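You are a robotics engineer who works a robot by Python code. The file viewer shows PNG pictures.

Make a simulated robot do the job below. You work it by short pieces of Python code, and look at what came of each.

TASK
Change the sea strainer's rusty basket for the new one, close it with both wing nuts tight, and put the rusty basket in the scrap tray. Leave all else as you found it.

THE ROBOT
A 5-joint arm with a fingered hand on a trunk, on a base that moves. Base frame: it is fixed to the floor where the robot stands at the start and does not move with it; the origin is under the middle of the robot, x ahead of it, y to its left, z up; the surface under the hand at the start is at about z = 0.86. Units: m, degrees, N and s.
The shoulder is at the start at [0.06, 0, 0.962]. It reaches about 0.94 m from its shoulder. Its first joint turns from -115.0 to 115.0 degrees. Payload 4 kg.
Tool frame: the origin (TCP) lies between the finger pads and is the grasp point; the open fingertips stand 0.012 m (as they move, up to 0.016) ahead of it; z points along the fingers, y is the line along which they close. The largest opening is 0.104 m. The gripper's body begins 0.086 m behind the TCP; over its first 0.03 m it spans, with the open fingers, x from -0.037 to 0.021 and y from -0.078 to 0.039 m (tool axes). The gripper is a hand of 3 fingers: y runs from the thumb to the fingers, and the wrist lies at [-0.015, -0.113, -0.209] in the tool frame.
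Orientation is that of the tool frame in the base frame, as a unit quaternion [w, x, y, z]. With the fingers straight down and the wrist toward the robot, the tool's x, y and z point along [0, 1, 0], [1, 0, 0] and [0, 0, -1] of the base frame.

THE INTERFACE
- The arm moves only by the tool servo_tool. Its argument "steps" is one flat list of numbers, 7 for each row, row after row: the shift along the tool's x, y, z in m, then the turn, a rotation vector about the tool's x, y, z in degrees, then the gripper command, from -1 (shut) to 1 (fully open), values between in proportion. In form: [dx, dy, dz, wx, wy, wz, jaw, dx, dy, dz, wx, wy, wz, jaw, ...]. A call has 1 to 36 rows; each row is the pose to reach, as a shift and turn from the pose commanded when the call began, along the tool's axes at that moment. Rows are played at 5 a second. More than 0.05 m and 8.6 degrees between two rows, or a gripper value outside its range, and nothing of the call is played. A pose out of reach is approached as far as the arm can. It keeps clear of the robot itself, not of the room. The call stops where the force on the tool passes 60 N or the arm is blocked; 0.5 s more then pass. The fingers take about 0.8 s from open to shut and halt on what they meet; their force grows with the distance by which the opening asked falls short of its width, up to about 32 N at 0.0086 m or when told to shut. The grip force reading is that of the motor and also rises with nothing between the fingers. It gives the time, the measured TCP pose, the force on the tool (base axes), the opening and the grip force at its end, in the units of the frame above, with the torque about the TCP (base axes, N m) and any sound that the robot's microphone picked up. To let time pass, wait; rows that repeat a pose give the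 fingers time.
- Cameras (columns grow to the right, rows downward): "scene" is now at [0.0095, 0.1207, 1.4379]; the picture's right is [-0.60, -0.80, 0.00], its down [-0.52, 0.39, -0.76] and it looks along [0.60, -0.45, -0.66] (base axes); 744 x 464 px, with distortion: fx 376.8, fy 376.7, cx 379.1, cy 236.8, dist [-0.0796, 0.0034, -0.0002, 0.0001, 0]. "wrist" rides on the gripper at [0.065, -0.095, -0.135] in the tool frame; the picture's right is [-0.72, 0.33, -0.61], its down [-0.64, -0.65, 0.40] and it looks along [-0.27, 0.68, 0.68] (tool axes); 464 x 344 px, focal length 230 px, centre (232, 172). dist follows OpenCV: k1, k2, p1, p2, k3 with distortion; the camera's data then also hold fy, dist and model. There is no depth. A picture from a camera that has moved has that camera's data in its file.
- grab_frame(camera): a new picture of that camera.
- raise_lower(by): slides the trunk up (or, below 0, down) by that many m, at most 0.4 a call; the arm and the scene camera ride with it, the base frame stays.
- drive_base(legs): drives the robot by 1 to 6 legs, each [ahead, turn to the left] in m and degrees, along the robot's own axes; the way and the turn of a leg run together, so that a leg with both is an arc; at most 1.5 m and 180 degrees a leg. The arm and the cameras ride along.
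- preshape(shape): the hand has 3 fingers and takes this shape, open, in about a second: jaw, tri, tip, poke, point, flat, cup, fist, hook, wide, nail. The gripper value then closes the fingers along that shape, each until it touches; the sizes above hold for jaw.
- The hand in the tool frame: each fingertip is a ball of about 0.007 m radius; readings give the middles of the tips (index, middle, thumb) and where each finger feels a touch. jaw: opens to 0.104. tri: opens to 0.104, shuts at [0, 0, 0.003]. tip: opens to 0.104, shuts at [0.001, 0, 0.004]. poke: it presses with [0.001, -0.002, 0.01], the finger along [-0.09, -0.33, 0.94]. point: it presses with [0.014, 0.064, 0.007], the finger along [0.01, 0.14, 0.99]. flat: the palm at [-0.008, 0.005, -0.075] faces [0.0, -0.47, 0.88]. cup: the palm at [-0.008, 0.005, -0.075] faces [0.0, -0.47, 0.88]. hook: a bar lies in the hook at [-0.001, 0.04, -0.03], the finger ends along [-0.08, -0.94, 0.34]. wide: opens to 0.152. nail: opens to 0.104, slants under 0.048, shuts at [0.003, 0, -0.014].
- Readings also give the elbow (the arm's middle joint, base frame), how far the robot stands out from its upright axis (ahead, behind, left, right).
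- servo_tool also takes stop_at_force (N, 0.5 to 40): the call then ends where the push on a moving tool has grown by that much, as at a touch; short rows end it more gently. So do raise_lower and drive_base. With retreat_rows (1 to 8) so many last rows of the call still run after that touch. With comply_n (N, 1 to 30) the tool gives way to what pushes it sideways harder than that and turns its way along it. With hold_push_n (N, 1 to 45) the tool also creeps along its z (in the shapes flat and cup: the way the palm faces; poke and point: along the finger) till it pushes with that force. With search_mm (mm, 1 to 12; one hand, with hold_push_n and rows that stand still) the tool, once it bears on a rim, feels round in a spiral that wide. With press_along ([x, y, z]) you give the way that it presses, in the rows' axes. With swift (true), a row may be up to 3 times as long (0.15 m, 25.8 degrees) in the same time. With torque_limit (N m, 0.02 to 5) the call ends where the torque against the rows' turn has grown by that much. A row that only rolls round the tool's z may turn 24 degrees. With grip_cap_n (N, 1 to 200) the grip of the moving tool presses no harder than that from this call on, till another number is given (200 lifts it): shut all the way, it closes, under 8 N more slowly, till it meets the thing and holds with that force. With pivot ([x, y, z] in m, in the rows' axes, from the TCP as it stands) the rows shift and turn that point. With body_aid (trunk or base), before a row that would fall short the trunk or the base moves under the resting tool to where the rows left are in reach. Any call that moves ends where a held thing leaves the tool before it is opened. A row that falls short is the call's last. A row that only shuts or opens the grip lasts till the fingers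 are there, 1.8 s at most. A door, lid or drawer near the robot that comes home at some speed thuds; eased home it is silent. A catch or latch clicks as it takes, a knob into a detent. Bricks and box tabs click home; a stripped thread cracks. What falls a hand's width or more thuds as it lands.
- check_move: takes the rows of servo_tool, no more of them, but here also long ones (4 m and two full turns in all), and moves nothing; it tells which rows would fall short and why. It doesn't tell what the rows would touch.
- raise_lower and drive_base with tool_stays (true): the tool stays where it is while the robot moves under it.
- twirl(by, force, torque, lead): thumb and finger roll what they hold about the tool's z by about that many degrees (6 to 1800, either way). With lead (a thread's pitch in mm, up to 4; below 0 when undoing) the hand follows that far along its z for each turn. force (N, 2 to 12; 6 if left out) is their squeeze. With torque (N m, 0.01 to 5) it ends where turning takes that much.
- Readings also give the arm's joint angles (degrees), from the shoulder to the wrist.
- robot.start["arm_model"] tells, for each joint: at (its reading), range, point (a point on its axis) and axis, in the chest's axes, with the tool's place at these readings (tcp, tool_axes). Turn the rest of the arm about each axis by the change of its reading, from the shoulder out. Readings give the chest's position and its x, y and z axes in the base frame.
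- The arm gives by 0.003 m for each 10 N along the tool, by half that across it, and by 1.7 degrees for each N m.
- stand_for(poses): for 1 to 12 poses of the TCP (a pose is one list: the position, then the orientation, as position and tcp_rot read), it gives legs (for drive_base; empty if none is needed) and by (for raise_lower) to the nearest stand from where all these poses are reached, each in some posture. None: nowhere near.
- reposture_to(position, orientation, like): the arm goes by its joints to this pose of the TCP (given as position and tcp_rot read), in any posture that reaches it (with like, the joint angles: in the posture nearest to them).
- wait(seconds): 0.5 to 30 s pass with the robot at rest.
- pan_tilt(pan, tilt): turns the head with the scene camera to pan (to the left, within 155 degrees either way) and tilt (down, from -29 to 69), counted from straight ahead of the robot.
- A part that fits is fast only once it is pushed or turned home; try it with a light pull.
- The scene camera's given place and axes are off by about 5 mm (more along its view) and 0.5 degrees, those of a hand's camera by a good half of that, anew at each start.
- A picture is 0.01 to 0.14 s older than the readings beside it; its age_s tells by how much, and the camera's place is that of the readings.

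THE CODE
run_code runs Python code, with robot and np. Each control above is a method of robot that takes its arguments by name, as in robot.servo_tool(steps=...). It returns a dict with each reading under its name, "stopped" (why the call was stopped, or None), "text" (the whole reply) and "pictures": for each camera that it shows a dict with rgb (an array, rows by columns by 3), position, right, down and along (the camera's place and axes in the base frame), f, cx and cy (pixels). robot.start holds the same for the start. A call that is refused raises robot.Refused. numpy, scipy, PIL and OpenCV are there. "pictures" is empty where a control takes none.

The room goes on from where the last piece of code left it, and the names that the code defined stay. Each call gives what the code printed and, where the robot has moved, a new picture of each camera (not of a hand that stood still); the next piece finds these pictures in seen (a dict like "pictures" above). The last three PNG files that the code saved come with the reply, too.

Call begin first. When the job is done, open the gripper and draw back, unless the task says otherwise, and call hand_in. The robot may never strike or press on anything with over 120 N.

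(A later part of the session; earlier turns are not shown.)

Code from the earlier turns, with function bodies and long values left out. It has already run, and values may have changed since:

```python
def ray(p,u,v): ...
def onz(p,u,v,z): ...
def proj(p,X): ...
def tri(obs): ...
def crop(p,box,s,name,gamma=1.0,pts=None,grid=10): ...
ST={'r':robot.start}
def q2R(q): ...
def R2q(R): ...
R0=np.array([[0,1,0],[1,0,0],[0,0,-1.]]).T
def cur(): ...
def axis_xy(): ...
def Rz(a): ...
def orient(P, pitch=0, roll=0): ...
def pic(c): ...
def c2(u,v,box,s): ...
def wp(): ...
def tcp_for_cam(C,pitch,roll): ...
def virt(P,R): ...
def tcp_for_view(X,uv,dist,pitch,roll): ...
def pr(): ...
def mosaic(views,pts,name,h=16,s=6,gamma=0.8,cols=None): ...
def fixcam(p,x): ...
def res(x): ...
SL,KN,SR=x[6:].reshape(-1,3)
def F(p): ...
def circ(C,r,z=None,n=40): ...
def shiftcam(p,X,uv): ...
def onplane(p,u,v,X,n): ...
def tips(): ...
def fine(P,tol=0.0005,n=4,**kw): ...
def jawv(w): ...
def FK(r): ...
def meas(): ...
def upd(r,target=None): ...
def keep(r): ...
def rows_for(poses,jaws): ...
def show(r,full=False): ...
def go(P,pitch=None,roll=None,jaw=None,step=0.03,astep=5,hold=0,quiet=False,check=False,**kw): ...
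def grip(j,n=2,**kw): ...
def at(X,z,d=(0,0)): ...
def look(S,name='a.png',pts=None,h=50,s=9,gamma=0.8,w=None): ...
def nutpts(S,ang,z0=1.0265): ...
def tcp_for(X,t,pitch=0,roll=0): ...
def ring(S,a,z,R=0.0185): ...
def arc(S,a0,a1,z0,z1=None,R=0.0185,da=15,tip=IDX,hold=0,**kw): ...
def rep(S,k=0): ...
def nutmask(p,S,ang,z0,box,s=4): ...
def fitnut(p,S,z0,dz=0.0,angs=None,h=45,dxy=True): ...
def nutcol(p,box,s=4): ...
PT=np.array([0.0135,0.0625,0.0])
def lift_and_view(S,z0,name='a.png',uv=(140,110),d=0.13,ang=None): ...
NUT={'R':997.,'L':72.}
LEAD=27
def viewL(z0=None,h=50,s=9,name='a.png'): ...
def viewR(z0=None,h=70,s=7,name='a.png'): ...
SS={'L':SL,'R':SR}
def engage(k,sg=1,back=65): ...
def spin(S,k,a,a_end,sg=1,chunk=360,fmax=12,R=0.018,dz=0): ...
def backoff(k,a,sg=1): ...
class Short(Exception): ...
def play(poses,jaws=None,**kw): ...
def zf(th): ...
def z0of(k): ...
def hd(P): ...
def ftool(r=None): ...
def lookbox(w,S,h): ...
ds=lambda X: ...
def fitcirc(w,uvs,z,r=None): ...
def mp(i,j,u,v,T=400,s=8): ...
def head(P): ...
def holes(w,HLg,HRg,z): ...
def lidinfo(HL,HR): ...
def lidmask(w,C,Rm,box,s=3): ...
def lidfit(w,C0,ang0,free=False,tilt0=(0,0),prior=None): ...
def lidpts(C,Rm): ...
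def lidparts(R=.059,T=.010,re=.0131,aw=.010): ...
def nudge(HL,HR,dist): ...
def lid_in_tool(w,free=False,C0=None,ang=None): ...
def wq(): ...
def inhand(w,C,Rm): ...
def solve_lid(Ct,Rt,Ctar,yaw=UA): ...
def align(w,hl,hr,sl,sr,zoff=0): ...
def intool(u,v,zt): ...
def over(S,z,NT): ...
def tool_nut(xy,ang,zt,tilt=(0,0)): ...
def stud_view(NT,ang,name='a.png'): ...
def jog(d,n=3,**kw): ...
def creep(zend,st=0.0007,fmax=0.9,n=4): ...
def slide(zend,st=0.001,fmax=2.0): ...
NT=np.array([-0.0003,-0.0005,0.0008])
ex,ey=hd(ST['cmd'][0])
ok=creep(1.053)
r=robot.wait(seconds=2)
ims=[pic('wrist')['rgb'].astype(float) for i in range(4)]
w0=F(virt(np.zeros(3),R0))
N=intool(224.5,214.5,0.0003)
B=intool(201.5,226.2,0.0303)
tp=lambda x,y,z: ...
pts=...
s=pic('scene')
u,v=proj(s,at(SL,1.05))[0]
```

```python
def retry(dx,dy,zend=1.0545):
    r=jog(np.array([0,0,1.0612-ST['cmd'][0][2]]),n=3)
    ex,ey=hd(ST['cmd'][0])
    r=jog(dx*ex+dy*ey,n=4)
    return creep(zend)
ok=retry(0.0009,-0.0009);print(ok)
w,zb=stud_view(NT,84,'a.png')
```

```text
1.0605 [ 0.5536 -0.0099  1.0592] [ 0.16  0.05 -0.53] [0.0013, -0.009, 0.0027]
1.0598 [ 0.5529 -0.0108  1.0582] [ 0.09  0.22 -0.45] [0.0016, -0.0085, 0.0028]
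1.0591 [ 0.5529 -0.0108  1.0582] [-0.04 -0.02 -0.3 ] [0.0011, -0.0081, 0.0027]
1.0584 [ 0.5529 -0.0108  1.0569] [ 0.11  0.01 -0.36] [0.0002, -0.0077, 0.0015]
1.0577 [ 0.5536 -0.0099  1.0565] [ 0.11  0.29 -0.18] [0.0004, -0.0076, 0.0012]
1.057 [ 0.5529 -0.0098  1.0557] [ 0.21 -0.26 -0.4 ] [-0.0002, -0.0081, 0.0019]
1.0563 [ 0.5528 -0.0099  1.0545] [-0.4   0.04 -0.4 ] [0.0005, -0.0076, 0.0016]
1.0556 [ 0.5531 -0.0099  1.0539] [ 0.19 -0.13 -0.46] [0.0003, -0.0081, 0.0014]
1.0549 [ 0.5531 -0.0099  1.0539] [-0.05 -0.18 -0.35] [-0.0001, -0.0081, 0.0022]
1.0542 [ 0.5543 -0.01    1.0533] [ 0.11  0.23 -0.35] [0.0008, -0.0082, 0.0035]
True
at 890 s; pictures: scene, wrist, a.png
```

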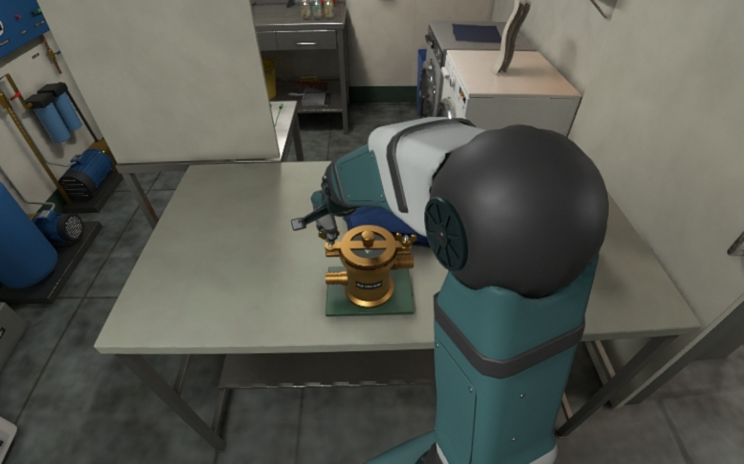

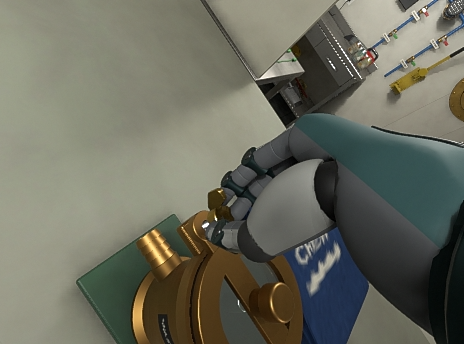

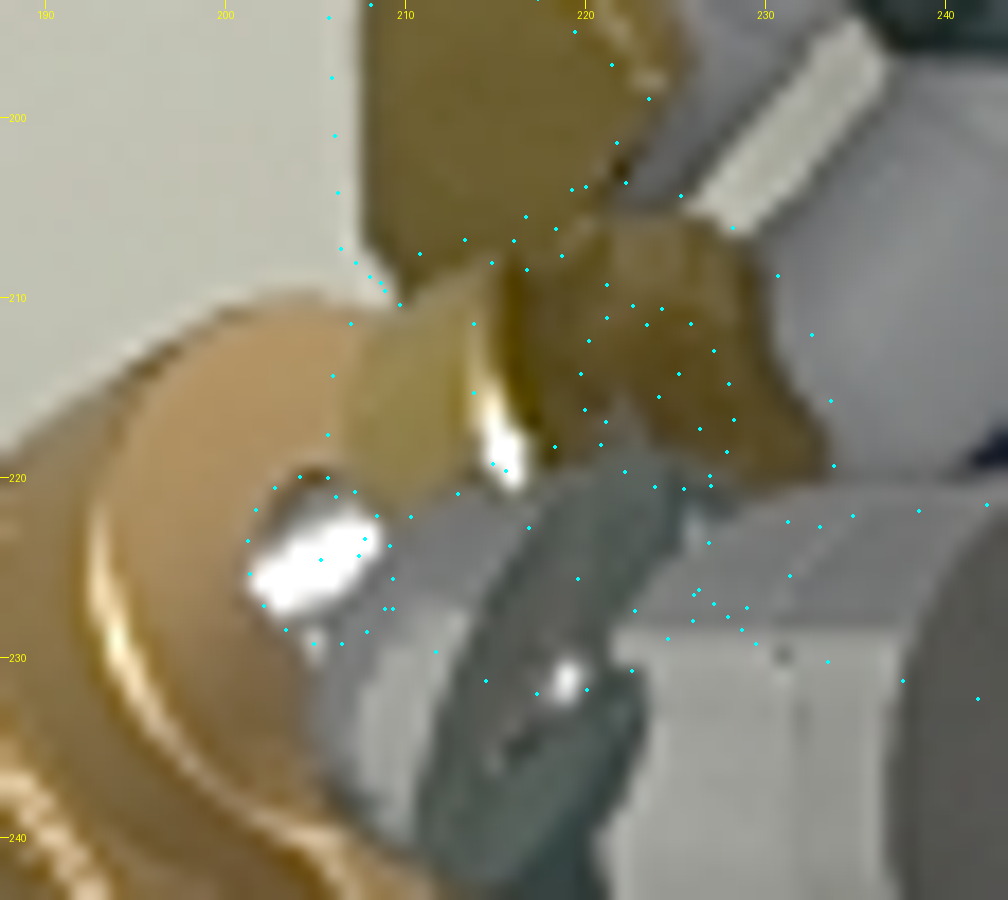

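```python
ok=slide(1.0405);print(ok)
w,zb=stud_view(NT,84,'a.png')
```

```text
1.0532 [ 0.5529 -0.0099  1.0515] [-0.25  0.41  0.11]
1.0522 [ 0.5532 -0.0099  1.0509] [-0.11  0.19  0.62]
1.0512 [ 0.5532 -0.0099  1.0509] [-0.49 -0.07  0.21]
1.0502 [ 0.5534 -0.0099  1.049 ] [-0.19 -0.11  0.17]
1.0492 [ 0.5544 -0.01    1.0485] [ 0.29 -0.78  0.16]
1.0482 [ 0.5535 -0.0099  1.0472] [-0.14  0.03  0.11]
1.0472 [ 0.5531 -0.0099  1.0455] [-0.04  0.29  0.14]
1.0462 [ 0.5531 -0.0099  1.0455] [-0.3  -0.17  0.2 ]
1.0452 [ 0.5528 -0.0099  1.0434] [-0.43 -0.71  0.28]
1.0442 [ 0.5528 -0.0102  1.0425] [-1.85  0.74  1.13]
1.0432 [ 0.5535 -0.01    1.0426] [-1.66  0.09  0.33]
1.0422 [ 0.5532 -0.0106  1.0421] [ 0.97  0.58 -1.94]
1.0417 [ 0.5532 -0.0109  1.0415] [-0.12  0.61 -3.17]
False
at 902 s; pictures: scene, wrist, a.png
```

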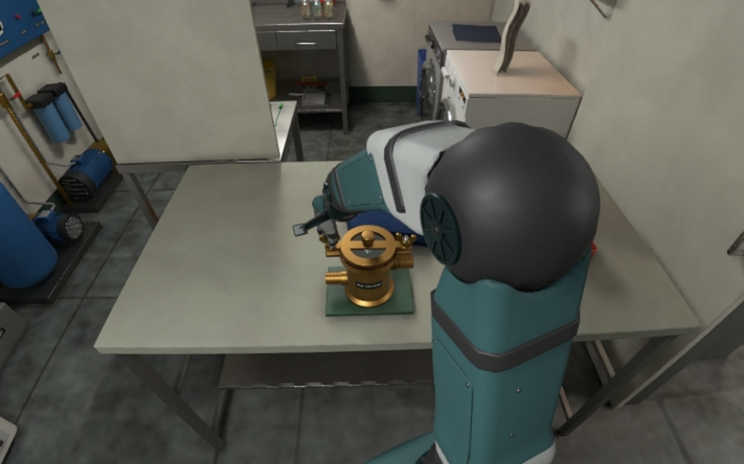

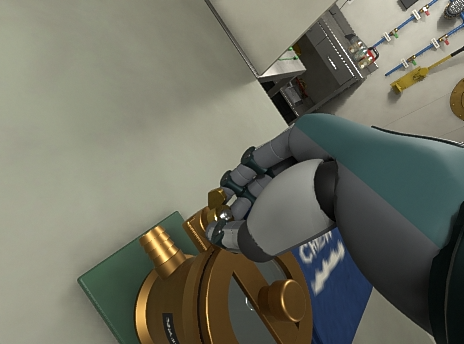

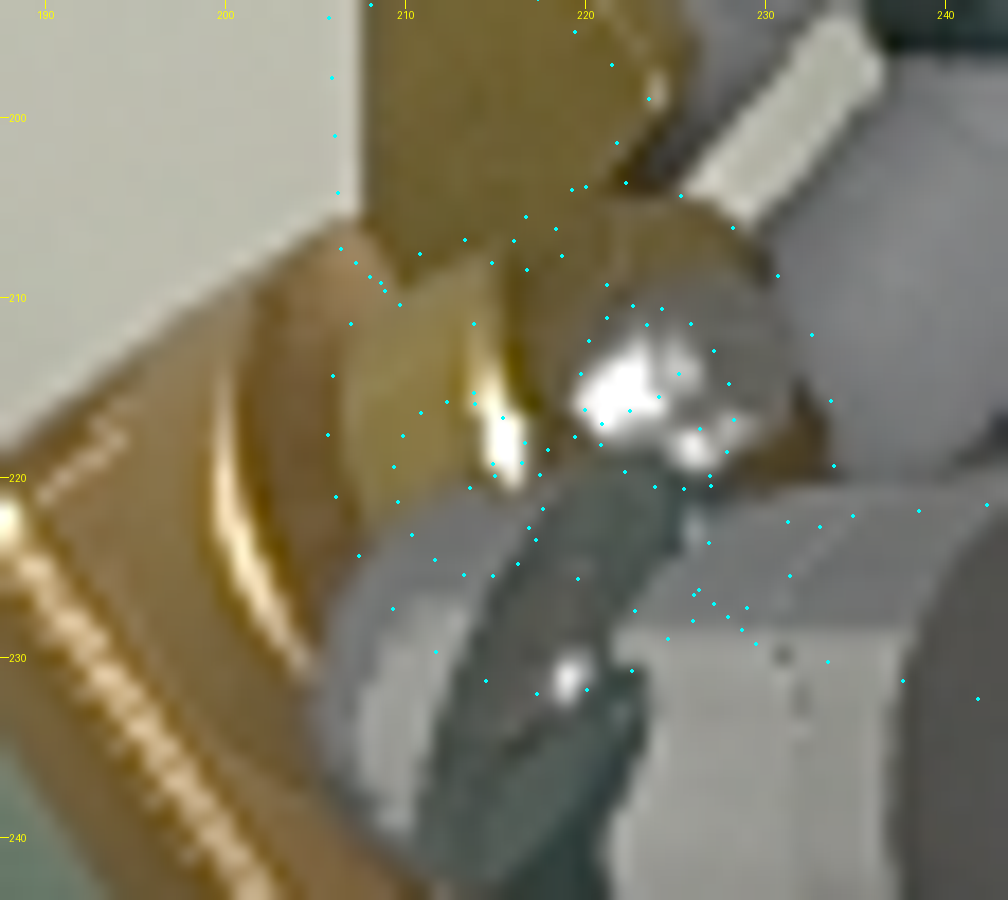

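```python
r=grip(jawv(0.04),n=5)
r=go(at(ST['cmd'][0],1.075),step=0.006,quiet=True)
r=go(at(ST['cmd'][0],1.11),step=0.015,quiet=True)
r=keep(robot.preshape(shape='point'));ST['jaw']=1.
r=grip(1,n=2,grip_cap_n=200)
NUT['L']=1440+84
w,f=viewL(1.0315)
```

```text
stopped: None clock=903.6 position=[0.5533, -0.0104, 1.0397] ft_force=[0.2, 0.2, -0.3] torque=[0.01, -0.05, 0.0] grip_width=0.0408 gripper_force=0.1
    {'mean force': [0.2, -0.13, 0.53]}
stopped: None clock=908.3 position=[0.5543, -0.0087, 1.1081] ft_force=[0.0, -0.7, 0.9] torque=[0.0, -0.04, -0.01] grip_width=0.0958 gripper_force=0.1
    {'mean force': [0.17, 0.24, 0.03]}
L (np.float64(69.0), 872, array([ 0.75, -0.25]))
at 911 s; pictures: scene, wrist, a.png
```

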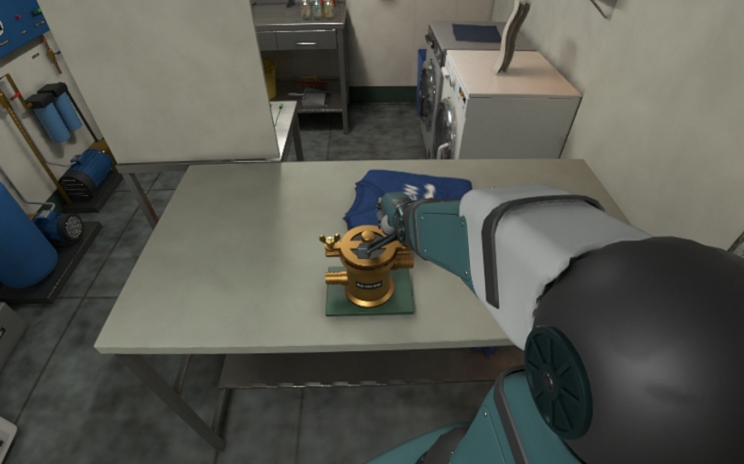

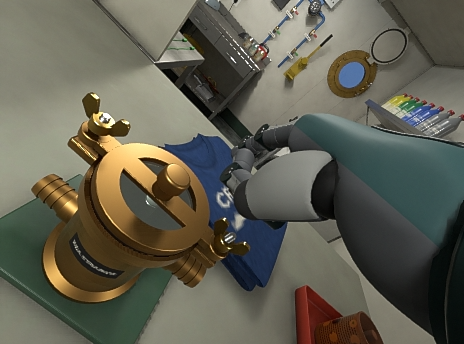

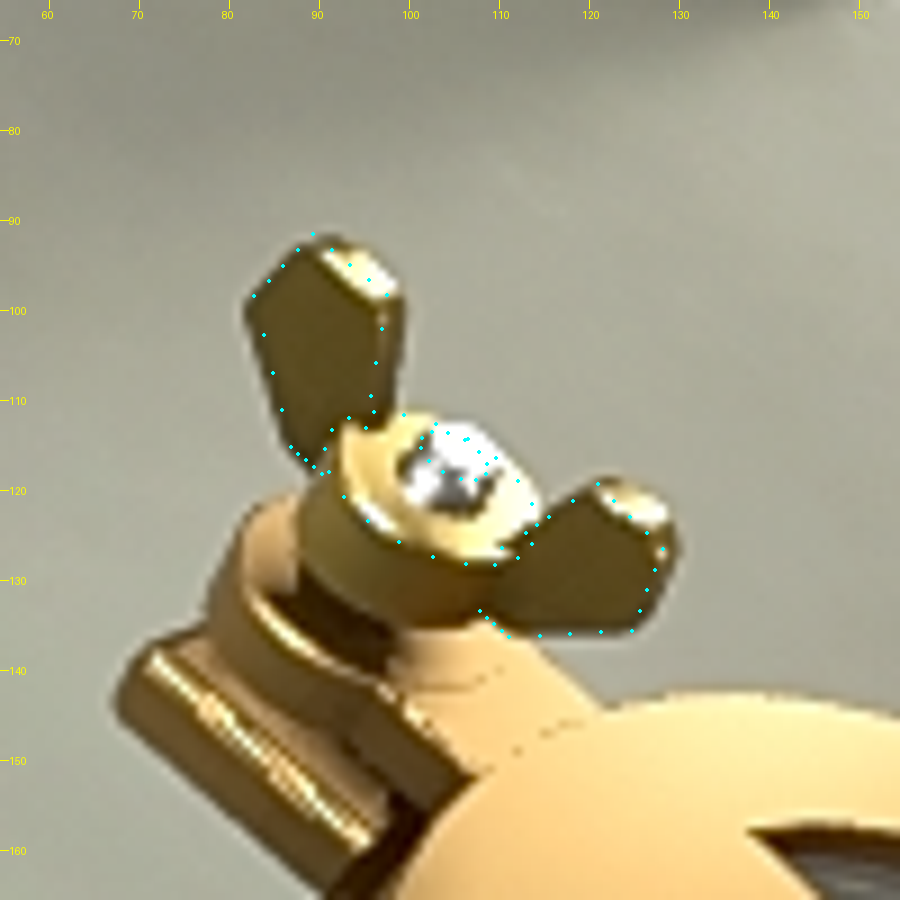

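```python
NUT['L']=1509
a=engage('L',sg=-1);print(a)
a=spin(SL,'L',a,a-480,sg=-1,chunk=60,fmax=8,R=0.0172)
print(a,NUT)
```

```text
tip ang 136 R 18.1 z 1.0469 F [-0.8 -0.7 -0.1] tip_t [0.0139, 0.0634, 0.0004]  
1574
1514 tip ang 90 R 18.1 z 1.0460 F [-2.6  0.1 -0.9] tip_t [0.0132, 0.0593, 0.0016] | touch ang 56 r 17.2 z 1.0495 Tq -0.038  
1454 tip ang 18 R 19.5 z 1.0495 F [-0.5  1.7 -0.4] tip_t [0.0136, 0.0641, -0.001] | touch ang 3 r 17.8 z 1.0515 Tq -0.031  
1394 tip ang -34 R 15.1 z 1.0469 F [ 2.   2.7 -0.3] tip_t [0.0133, 0.0632, -0.001] | touch ang -54 r 11.4 z 1.0510 Tq -0.037  
1334 tip ang -105 R 16.9 z 1.0476 F [ 2.6 -0.6  0.7] tip_t [0.0133, 0.0622, 0.0] | touch ang -125 r 15.8 z 1.0544 Tq -0.039  
1274 tip ang -166 R 21.2 z 1.0466 F [ 0.1 -2.2  0.2] tip_t [0.0131, 0.0602, 0.0] | touch ang 179 r 19.1 z 1.0492 Tq -0.042  
1214 tip ang 139 R 18.7 z 1.0441 F [-0.7 -1.3  0.3] tip_t [0.0138, 0.0617, 0.0004] | touch ang 116 r 19.1 z 1.0475 Tq -0.023  
1154 tip ang 72 R 19.8 z 1.0463 F [-1.1  1.5  0. ] tip_t [0.0149, 0.0635, -0.0011] | touch ang 50 r 19.8 z 1.0461 Tq -0.036  
1094 tip ang 22 R 19.6 z 1.0461 F [0.1 2.2 0.5] tip_t [0.0142, 0.0643, -0.0012] | touch ang 4 r 18.3 z 1.0499 Tq -0.040  
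1094 {'R': 412, 'L': 1067}
at 928 s; pictures: scene, wrist
```

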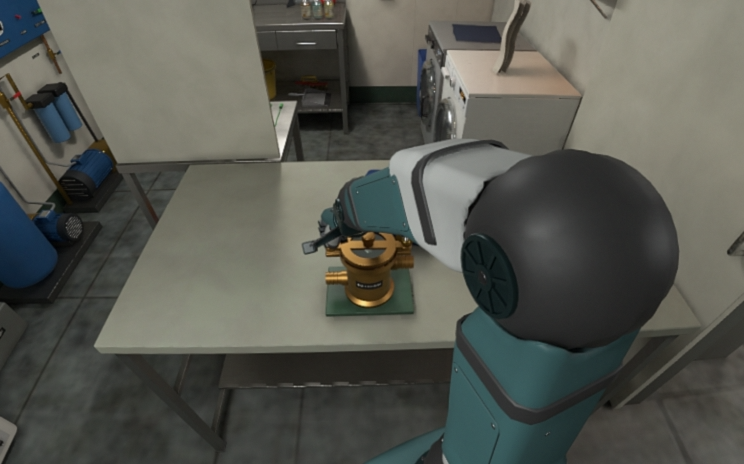

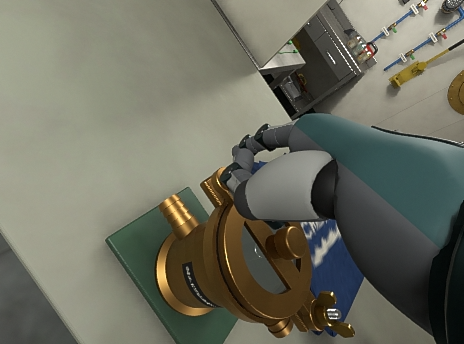

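```python
a=spin(SL,'L',a,a-720,sg=-1,chunk=120,fmax=8,R=0.0172)
print(a,NUT)
```

```text
974 tip ang -105 R 17.4 z 1.0468 F [ 2.6 -2.  -0.1] tip_t [0.0129, 0.0628, -0.0009] | touch ang -127 r 16.4 z 1.0519 Tq -0.054  
854 tip ang 141 R 19.1 z 1.0449 F [-2.3 -2.9 -0.7] tip_t [0.0149, 0.0602, 0.0003] | touch ang 113 r 18.5 z 1.0479 Tq -0.060  
734 tip ang 17 R 19.0 z 1.0440 F [-1.   2.3  0.6] tip_t [0.0141, 0.0645, 0.0001] | touch ang 1 r 17.8 z 1.0472 Tq -0.041  
614 tip ang -107 R 19.6 z 1.0455 F [ 2.5 -1.6  0.7] tip_t [0.0117, 0.061, -0.0002] | touch ang -124 r 18.0 z 1.0518 Tq -0.054  
494 tip ang 138 R 20.8 z 1.0425 F [-1.9 -1.3 -0.2] tip_t [0.015, 0.06, 0.0009] | touch ang 116 r 21.0 z 1.0455 Tq -0.048  
374 tip ang 15 R 21.7 z 1.0459 F [0.4 1.2 0.6] tip_t [0.0139, 0.0667, -0.0019] | touch ang 8 r 20.5 z 1.0471 Tq -0.023  
374 {'R': 412, 'L': 347}
at 941 s; pictures: scene, wrist
```

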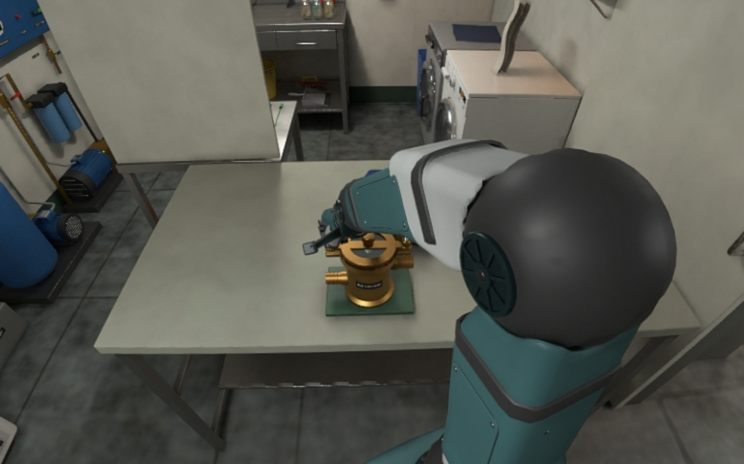

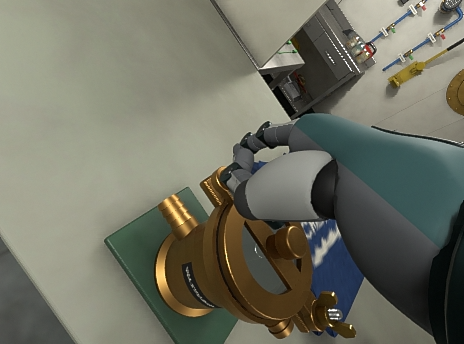

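```python
def snug(k,a,a_end,R=0.016,st=30,tq=0.11,fmax=9):
    S=SS[k]
    while a>a_end:
        b=a-st
        r=arc(S,a,b,zf(max(a-LEAD,72)),zf(max(b-LEAD,72)),da=10,tip=PT,hold=3,R=R,stop_at_force=fmax)
        print(round(b),end=' ');rep(S)
        a=b;NUT[k]=a-LEAD
        if r['stopped']: return a
        if 'touch' not in r or r['touch'][0] is None: print('no touch');return a
        P,Rr=cur();C=P+Rr@r['touch'][0]-S;f=r.get('mean force',r['ft_force'])
        if abs(C[0]*f[1]-C[1]*f[0])>tq: return a
    return a
a=snug('L',a,60)
print(a)
```

```text
344 tip ang -7 R 17.0 z 1.0437 F [1.4 2.7 1.2] tip_t [0.0135, 0.0632, 0.0001] | touch ang -14 r 15.3 z 1.0489 Tq -0.045  
314 tip ang -39 R 16.4 z 1.0438 F [3.2 1.4 0.7] tip_t [0.0127, 0.0634, -0.0004] | touch ang -49 r 14.6 z 1.0502 Tq -0.049  
284 tip ang -66 R 17.1 z 1.0433 F [2.6 1.  1. ] tip_t [0.0136, 0.0643, -0.0004] | touch ang -81 r 16.1 z 1.0488 Tq -0.043  
254 tip ang -109 R 19.7 z 1.0404 F [ 2.7 -0.5  0.6] tip_t [0.0127, 0.0612, 0.0006] | touch ang -122 r 18.6 z 1.0478 Tq -0.048  
224 tip ang -133 R 17.4 z 1.0429 F [ 2.2 -2.2  0.3] tip_t [0.0142, 0.0619, -0.0002] | touch ang -143 r 17.4 z 1.0483 Tq -0.054  
194 tip ang -149 R 16.9 z 1.0431 F [ 1.8 -3.6  0.3] tip_t [0.013, 0.0635, -0.0001] | touch ang -154 r 10.8 z 1.0435 Tq -0.043  
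164 tip ang 167 R 18.3 z 1.0415 F [-1.3 -2.2 -0.4] tip_t [0.0154, 0.0601, 0.001] | touch ang 147 r 14.9 z 1.0448 Tq -0.038  
134 tip ang 133 R 16.3 z 1.0432 F [-2.1 -1.8 -0.2] tip_t [0.0139, 0.0638, -0.0012] | touch ang 110 r 17.7 z 1.0461 Tq -0.046  
104 tip ang 111 R 14.7 z 1.0410 F [-3.9 -1.4  0.3] tip_t [0.0138, 0.0627, -0.0001] | touch ang 85 r 10.0 z 1.0432 Tq -0.037  
74 tip ang 76 R 18.7 z 1.0428 F [-4.1  0.8 -0.6] tip_t [0.0144, 0.0641, -0.0005] | touch ang 53 r 18.7 z 1.0424 Tq -0.070  
44 tip ang 59 R 15.9 z 1.0428 F [-4.4  2.4 -0.4] tip_t [0.0126, 0.0622, -0.0002] | touch ang 36 r 18.8 z 1.0447 Tq -0.086  
44
at 959 s; pictures: scene, wrist
```

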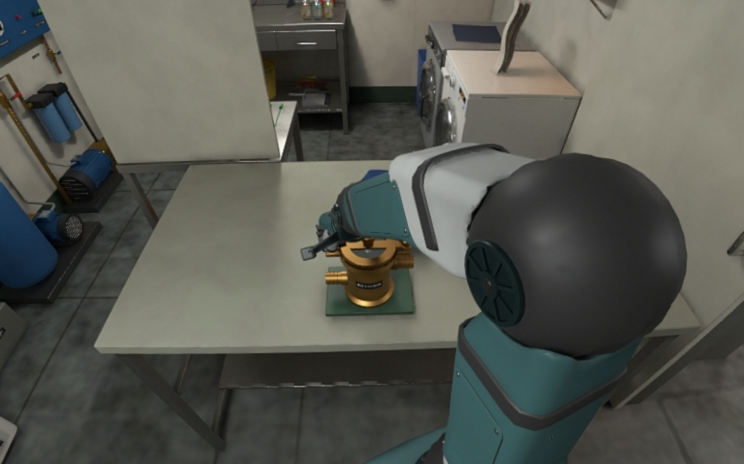

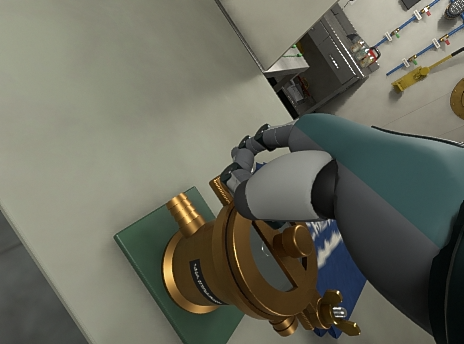

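```python
NUT['L']=72
backoff('L',a,sg=-1)
w,f=viewL(1.0265);NUT['L']=f
print(f)
```

```text
L (np.float64(32.0), 509, array([-0.25, -0.5 ]))
32.0
at 964 s; pictures: scene, wrist, a.png
```

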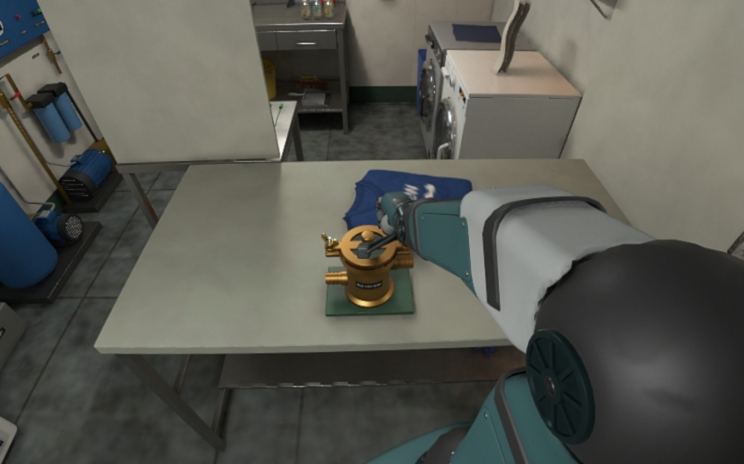

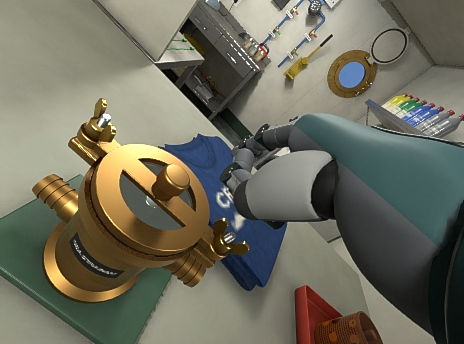

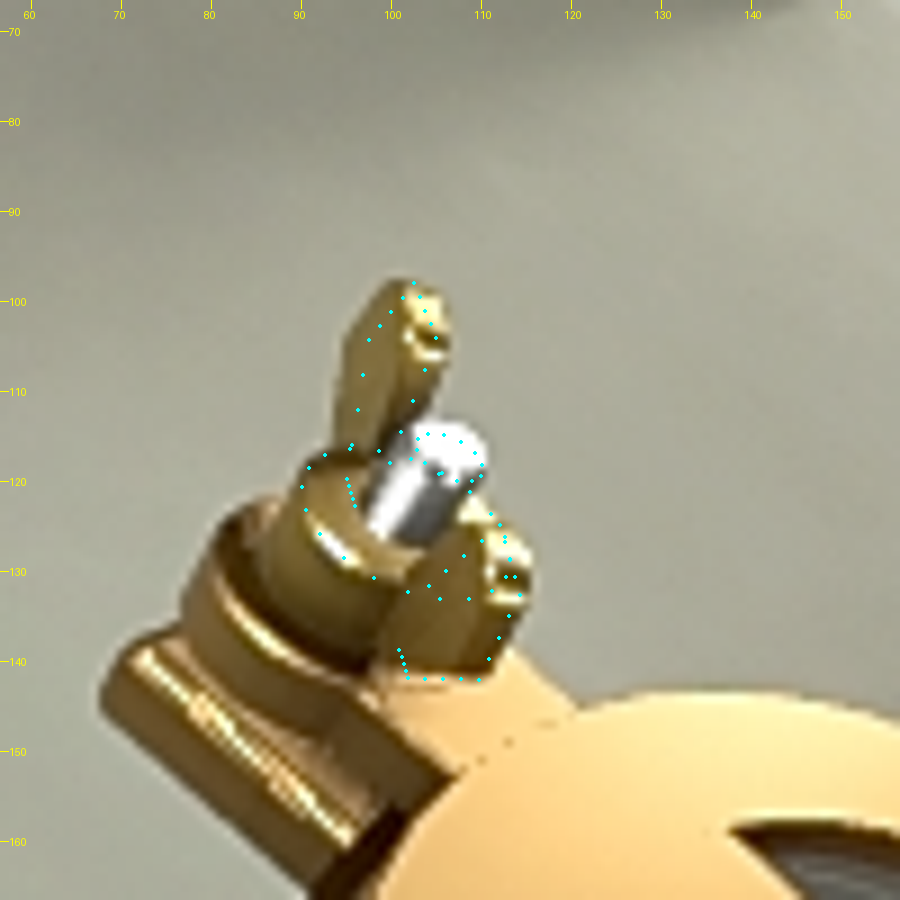

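```python
a=engage('R',sg=-1);print(a)
a=spin(SR,'R',a,a-210,sg=-1,chunk=105,fmax=8,R=0.0165)
a=snug('R',a,0,tq=0.08)
print(a,NUT)
```

```text
tip ang 112 R 15.4 z 1.0422 F [-0.7  0.5  0.6] tip_t [0.013, 0.0633, 0.0001]  
477
372 tip ang 13 R 19.9 z 1.0423 F [-0.2  1.9 -0.7] tip_t [0.0145, 0.0644, 0.0] | touch ang -2 r 18.8 z 1.0458 Tq -0.035  
267 tip ang -84 R 16.6 z 1.0422 F [4.  1.6 0.5] tip_t [0.0134, 0.0635, 0.0003] | touch ang -106 r 15.1 z 1.0491 Tq -0.051  
237 tip ang -118 R 17.4 z 1.0419 F [ 3.3 -1.9  1. ] tip_t [0.0131, 0.062, -0.0001] | touch ang -142 r 15.4 z 1.0485 Tq -0.055  
207 tip ang -143 R 17.0 z 1.0424 F [ 1.3 -2.8  0.4] tip_t [0.0131, 0.062, -0.0001] | touch ang -160 r 14.9 z 1.0488 Tq -0.045  
177 tip ang -170 R 16.3 z 1.0432 F [ 0.1 -3.7 -0.1] tip_t [0.0131, 0.062, -0.0001] | touch ang 174 r 15.7 z 1.0464 Tq -0.058  
147 tip ang 171 R 16.7 z 1.0411 F [-2.2 -5.5 -0.1] tip_t [0.0136, 0.0609, 0.0013] | touch ang 155 r 9.8 z 1.0448 Tq -0.057  
117 tip ang 126 R 19.0 z 1.0425 F [-4.8 -3.1 -0.2] tip_t [0.0154, 0.0595, -0.0005] | touch ang 100 r 16.6 z 1.0434 Tq -0.088  
117 {'R': 90, 'L': np.float64(32.0)}
at 980 s; pictures: scene, wrist
```

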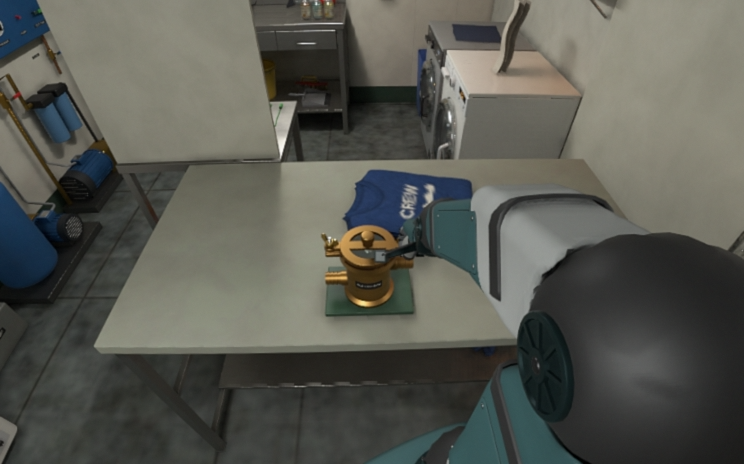

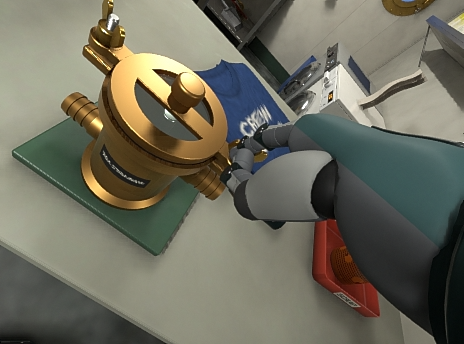

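```python
def tight(k,a,n,st=10,R=0.016,fmax=12,tq=0.2,z=1.042):
    S=SS[k]
    for i in range(n):
        b=a-st
        r=arc(S,a,b,z,z,da=5,tip=PT,hold=4,R=R,stop_at_force=8)
        print(round(b),end=' ');rep(S)
        a=b
        if r['stopped']: return a
        if 'touch' not in r or r['touch'][0] is None: print('no touch');return a
        P,Rr=cur();C=P+Rr@r['touch'][0]-S;f=np.array(r.get('mean force',r['ft_force']))
        if abs(C[0]*f[1]-C[1]*f[0])>tq or np.linalg.norm(f)>fmax: return a
    return a
a=tight('R',a,8)
print(a)
```

```text
107 tip ang 115 R 16.6 z 1.0421 F [-5.9 -1.7 -0.4] tip_t [0.0146, 0.0622, 0.0] | touch ang 88 r 16.3 z 1.0453 Tq -0.096  
97 tip ang 113 R 15.9 z 1.0412 F [-7.2 -1.6 -0.1] tip_t [0.0134, 0.0615, -0.0006] | touch ang 85 r 16.8 z 1.0427 Tq -0.118  
87 tip ang 108 R 14.7 z 1.0413 F [-10.3  -1.1   0.9] tip_t [0.013, 0.0611, 0.0008] | touch ang 77 r 10.5 z 1.0410 Tq -0.103  
77 tip ang 95 R 15.3 z 1.0426 F [-13.2   0.3  -0. ] tip_t [0.0142, 0.0621, -0.0009] | touch ang 63 r 10.2 z 1.0455 Tq -0.121  
77
at 986 s; pictures: scene, wrist
```

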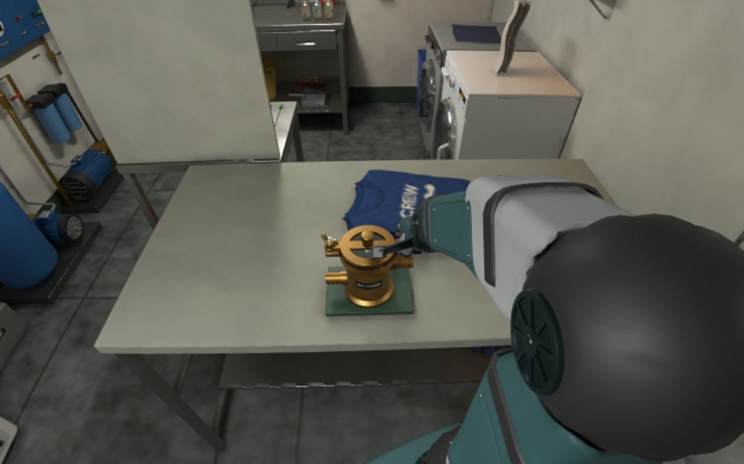

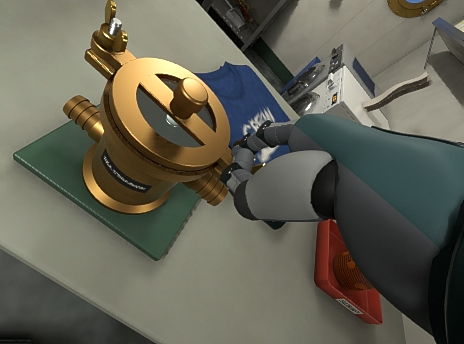

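```python
r=arc(SR,a,a+35,1.042,tip=PT,R=0.017,da=10)
r=go(ST['cmd'][0]+[0,0,0.025],step=0.008,quiet=True)
NUT['R']=60
w,f=viewR(1.0265);NUT['R']=f;print(f)
```

```text
R (np.float64(53.0), 1282, array([ 3.  , -0.25]))
53.0
at 993 s; pictures: scene, wrist, a.png
```

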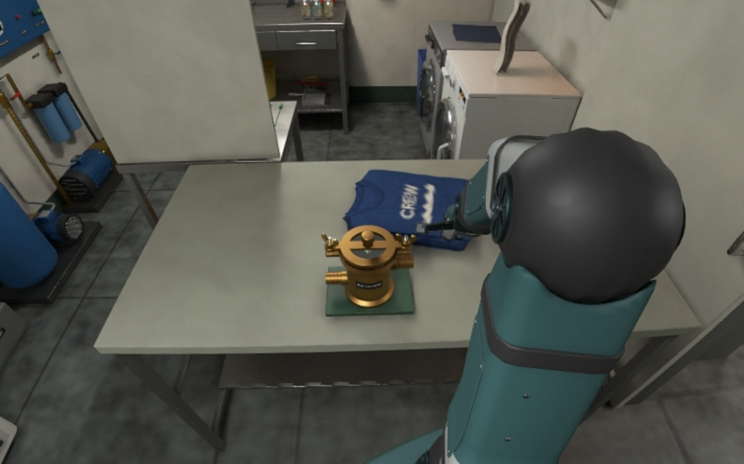

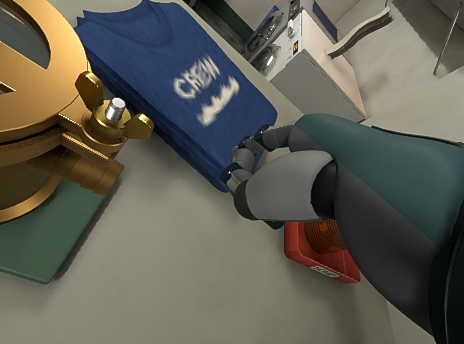

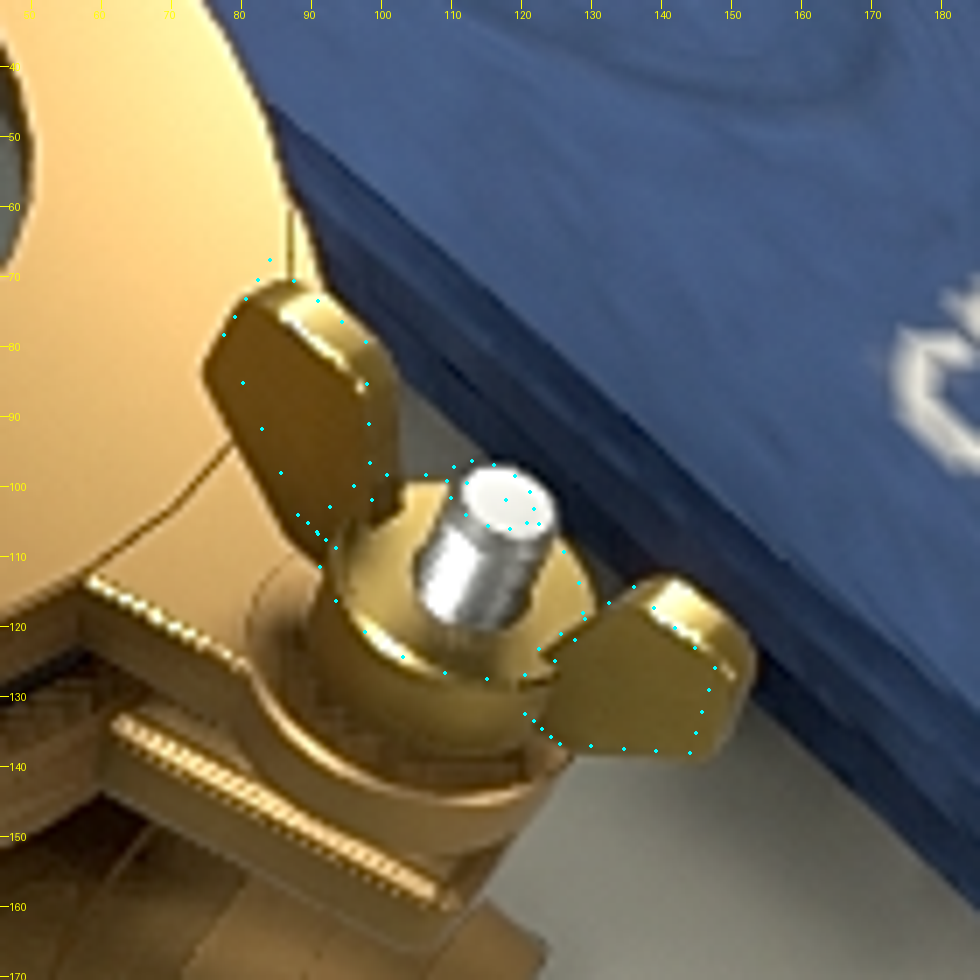

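```python
DW=0.009
def wingstate(S):
    r=ST['r'];T=tips()[0]-S;Rr=np.hypot(*T[:2]);th=np.degrees(np.arctan2(T[1],T[0])-np.arcsin(min(1,DW/Rr)))
    f=np.array(r.get('mean force',r['ft_force']));P,R=cur()
    t=r.get('touch',[None]*3)[0]
    C=None if t is None else P+R@t-S
    return th,np.sqrt(max(Rr**2-DW**2,0)),f,C
def approach(k,th,rho=0.0165,z=1.042,gap=0.005):
    S=SS[k];e=np.array([np.cos(np.radians(th)),np.sin(np.radians(th)),0]);t=np.array([e[1],-e[0],0])
    B=S+rho*e-(DW+gap)*t
    r=go(at(ST['cmd'][0],max(1.09,ST['cmd'][0][2])),step=0.015,quiet=True)
    r=go(tcp_for(at(B,1.09),PT),pitch=0,roll=0,quiet=True)
    r=go(tcp_for(at(B,z+0.018),PT),step=0.015,quiet=True)
    r=go(tcp_for(at(B,z),PT),step=0.006,stop_at_force=4,hold=2,quiet=True);rep(S)
    return None if r['stopped'] else at(B,z)
def push(k,B,th,n,tq=0.2,fmax=16,st=0.002,rho=0.0165):
    S=SS[k]
    for i in range(n):
        e=np.array([np.cos(np.radians(th)),np.sin(np.radians(th)),0]);t=np.array([e[1],-e[0],0])
        th1,rh,f,C=wingstate(S)
        B=B+st*t+(e*np.clip(0.4*(rho-rh),-0.001,0.001) if C is not None else 0)
        r=go(tcp_for(B,PT),hold=4,quiet=True)
        th1,rh,f,C=wingstate(S)
        if C is not None:
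            d=(th1-th+180)%360-180;th=th+0.6*d
        q=0 if C is None else C[0]*f[1]-C[1]*f[0]
        print(f"th {th1:.0f} ({th:.0f}) rho {rh*1000:.1f} F {f.round(1)} |F| {np.linalg.norm(f):.1f}",'' if C is None else f"touch {np.degrees(np.arctan2(C[1],C[0])):.0f} r {np.hypot(*C[:2])*1000:.1f} z {C[2]+S[2]:.4f} Tq {q:.3f}",{k_:v for k_,v in r.items() if 'sound' in k_ or 'heard' in k_} or '',r['stopped'] or '')
        if r['stopped'] or q>tq or np.linalg.norm(f)>fmax: break
    return B,th
B=approach('L',32)
B,th=push('L',B,32,14,tq=0.16)
```

```text
tip ang 76 R 23.3 z 1.0431 F [-0.2  0.   0.2] tip_t [0.014, 0.0631, 0.0002]  
th 45 (32) rho 20.4 F [0.2 0.1 0.3] |F| 0.3   
th 34 (32) rho 18.9 F [-0.2  0.1 -0.1] |F| 0.2   
th 29 (32) rho 16.4 F [ 0.  -0.1 -0.2] |F| 0.2   
th 24 (27) rho 15.7 F [-0.5  0.5 -0.4] |F| 0.8 touch 34 r 18.9 z 1.0432 Tq 0.014  
th 25 (26) rho 15.9 F [-1.1  2.   0.1] |F| 2.3 touch 35 r 20.2 z 1.0431 Tq 0.046  
th 28 (27) rho 15.2 F [-3.3  3.5  0.6] |F| 4.9 touch 36 r 19.7 z 1.0435 Tq 0.094  
th 26 (26) rho 15.6 F [-5.1  5.   0.9] |F| 7.2 touch 36 r 19.4 z 1.0424 Tq 0.137  
th 20 (22) rho 16.1 F [-7.4  6.2  0.7] |F| 9.7 touch 28 r 20.9 z 1.0408 Tq 0.186
at 1009 s; pictures: scene, wrist
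```

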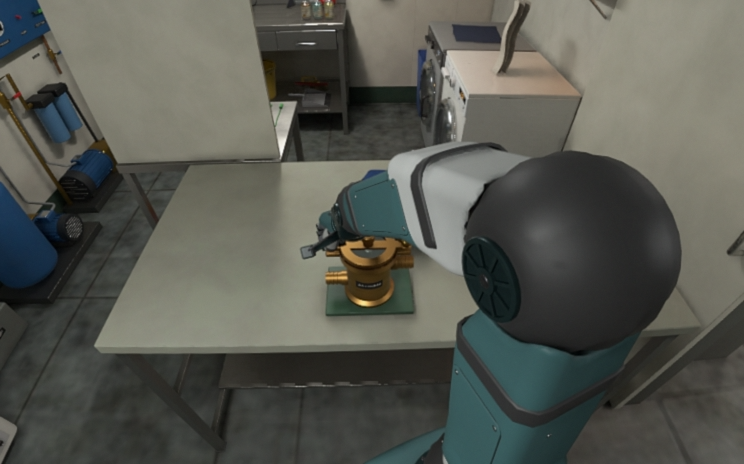

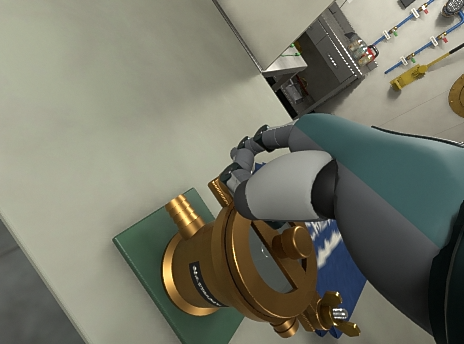

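```python
B,th=push('L',B,th,5,tq=0.26,st=0.0015)
```

```text
th 17 (19) rho 16.0 F [-8.9  6.2  1. ] |F| 10.9 touch 28 r 21.0 z 1.0400 Tq 0.203  
th 15 (16) rho 15.2 F [-8.6  7.8  0.9] |F| 11.6 touch 26 r 17.8 z 1.0430 Tq 0.191  
th 9 (12) rho 16.3 F [-7.9  8.1  0.2] |F| 11.3 touch 22 r 17.7 z 1.0425 Tq 0.186  
th 7 (9) rho 17.4 F [-5.4  9.9 -0.9] |F| 11.3 touch 18 r 18.5 z 1.0443 Tq 0.206  
th 3 (5) rho 16.2 F [-4.4 10.7  0.2] |F| 11.5 touch 20 r 19.1 z 1.0431 Tq 0.221
at 1015 s; pictures: scene, wrist
```

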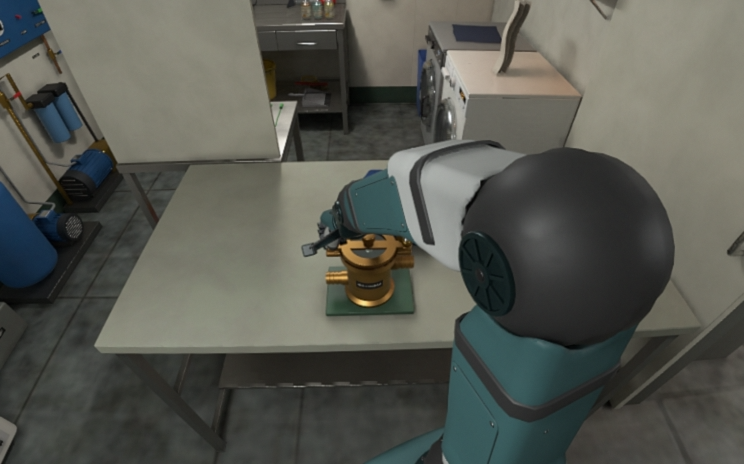

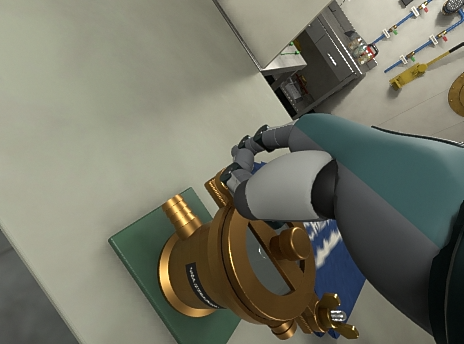

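```python
B,th=push('L',B,th,8,tq=0.29,st=0.0015,fmax=17)
```

```text
th 4 (4) rho 17.3 F [-3.9 11.7 -0. ] |F| 12.3 touch 18 r 18.8 z 1.0435 Tq 0.232  
th 1 (2) rho 14.9 F [-2.6 12.6 -0.8] |F| 12.9 touch 18 r 16.6 z 1.0436 Tq 0.213  
th -6 (-3) rho 15.0 F [-3.5 13.1 -0.5] |F| 13.6 touch 13 r 18.0 z 1.0439 Tq 0.245  
th -8 (-6) rho 17.2 F [-3.4 13.9  0. ] |F| 14.3 touch 7 r 19.2 z 1.0457 Tq 0.274  
th -8 (-7) rho 17.3 F [-3.6 14.3  0.4] |F| 14.8 touch 5 r 18.3 z 1.0456 Tq 0.267  
th -12 (-10) rho 18.4 F [-2.9 15.  -0.8] |F| 15.3 touch 5 r 19.9 z 1.0458 Tq 0.301
at 1022 s; pictures: scene, wrist
```

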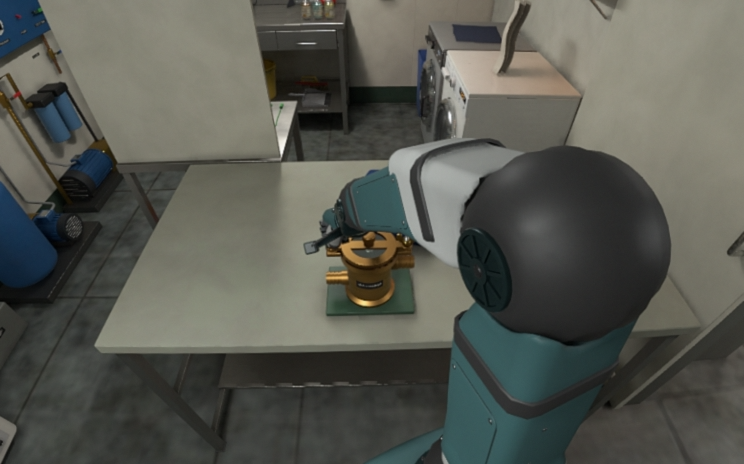

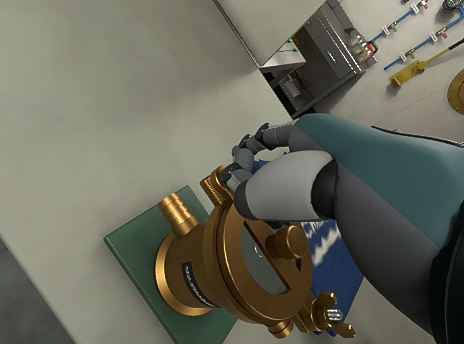

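```python
def leave(k,B,th):
    S=SS[k];e=np.array([np.cos(np.radians(th)),np.sin(np.radians(th)),0]);t=np.array([e[1],-e[0],0])
    B2=at(S+0.0175*e-(DW+0.004)*t,B[2])
    r=go(tcp_for(B2,PT),step=0.003,hold=2,quiet=True);rep(S)
    r=go(ST['cmd'][0]+[0,0,0.025],step=0.008,quiet=True)
leave('L',B,th)
w,f=viewL(1.0265);print(f);fL=f
B=approach('R',53)
B,th=push('R',B,53,16,tq=0.2)
```

```text
tip ang 16 R 23.2 z 1.0424 F [-0.5  1.2  0.1] tip_t [0.0097, 0.0657, -0.0014]  
L (np.float64(3.0), 240, array([ 0.  , -0.25]))
3.0
tip ang 87 R 23.4 z 1.0416 F [ 0.1  0.4 -0.2] tip_t [0.0147, 0.0632, -0.0003]  
th 62 (53) rho 20.6 F [ 0.1 -0.1 -0.2] |F| 0.2   
th 59 (57) rho 18.5 F [-1.1  0.4  0.1] |F| 1.2 touch 63 r 15.9 z 1.0448 Tq 0.018  
th 61 (59) rho 19.3 F [-3.6  2.2  0.2] |F| 4.2 touch 69 r 15.9 z 1.0447 Tq 0.066  
th 60 (60) rho 18.1 F [-5.6  4.6  0.1] |F| 7.2 touch 65 r 15.8 z 1.0441 Tq 0.111  
th 56 (58) rho 17.3 F [-8.5  7.   0.8] |F| 11.0 touch 57 r 17.1 z 1.0436 Tq 0.186  
th 46 (51) rho 16.2 F [-9.   8.  -0.8] |F| 12.1 touch 50 r 14.8 z 1.0361 Tq 0.179  
th 33 (40) rho 15.1 F [-10.1   8.1   0.4] |F| 13.0 touch 40 r 16.5 z 1.0447 Tq 0.209
at 1042 s; pictures: scene, wrist, a.png
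```

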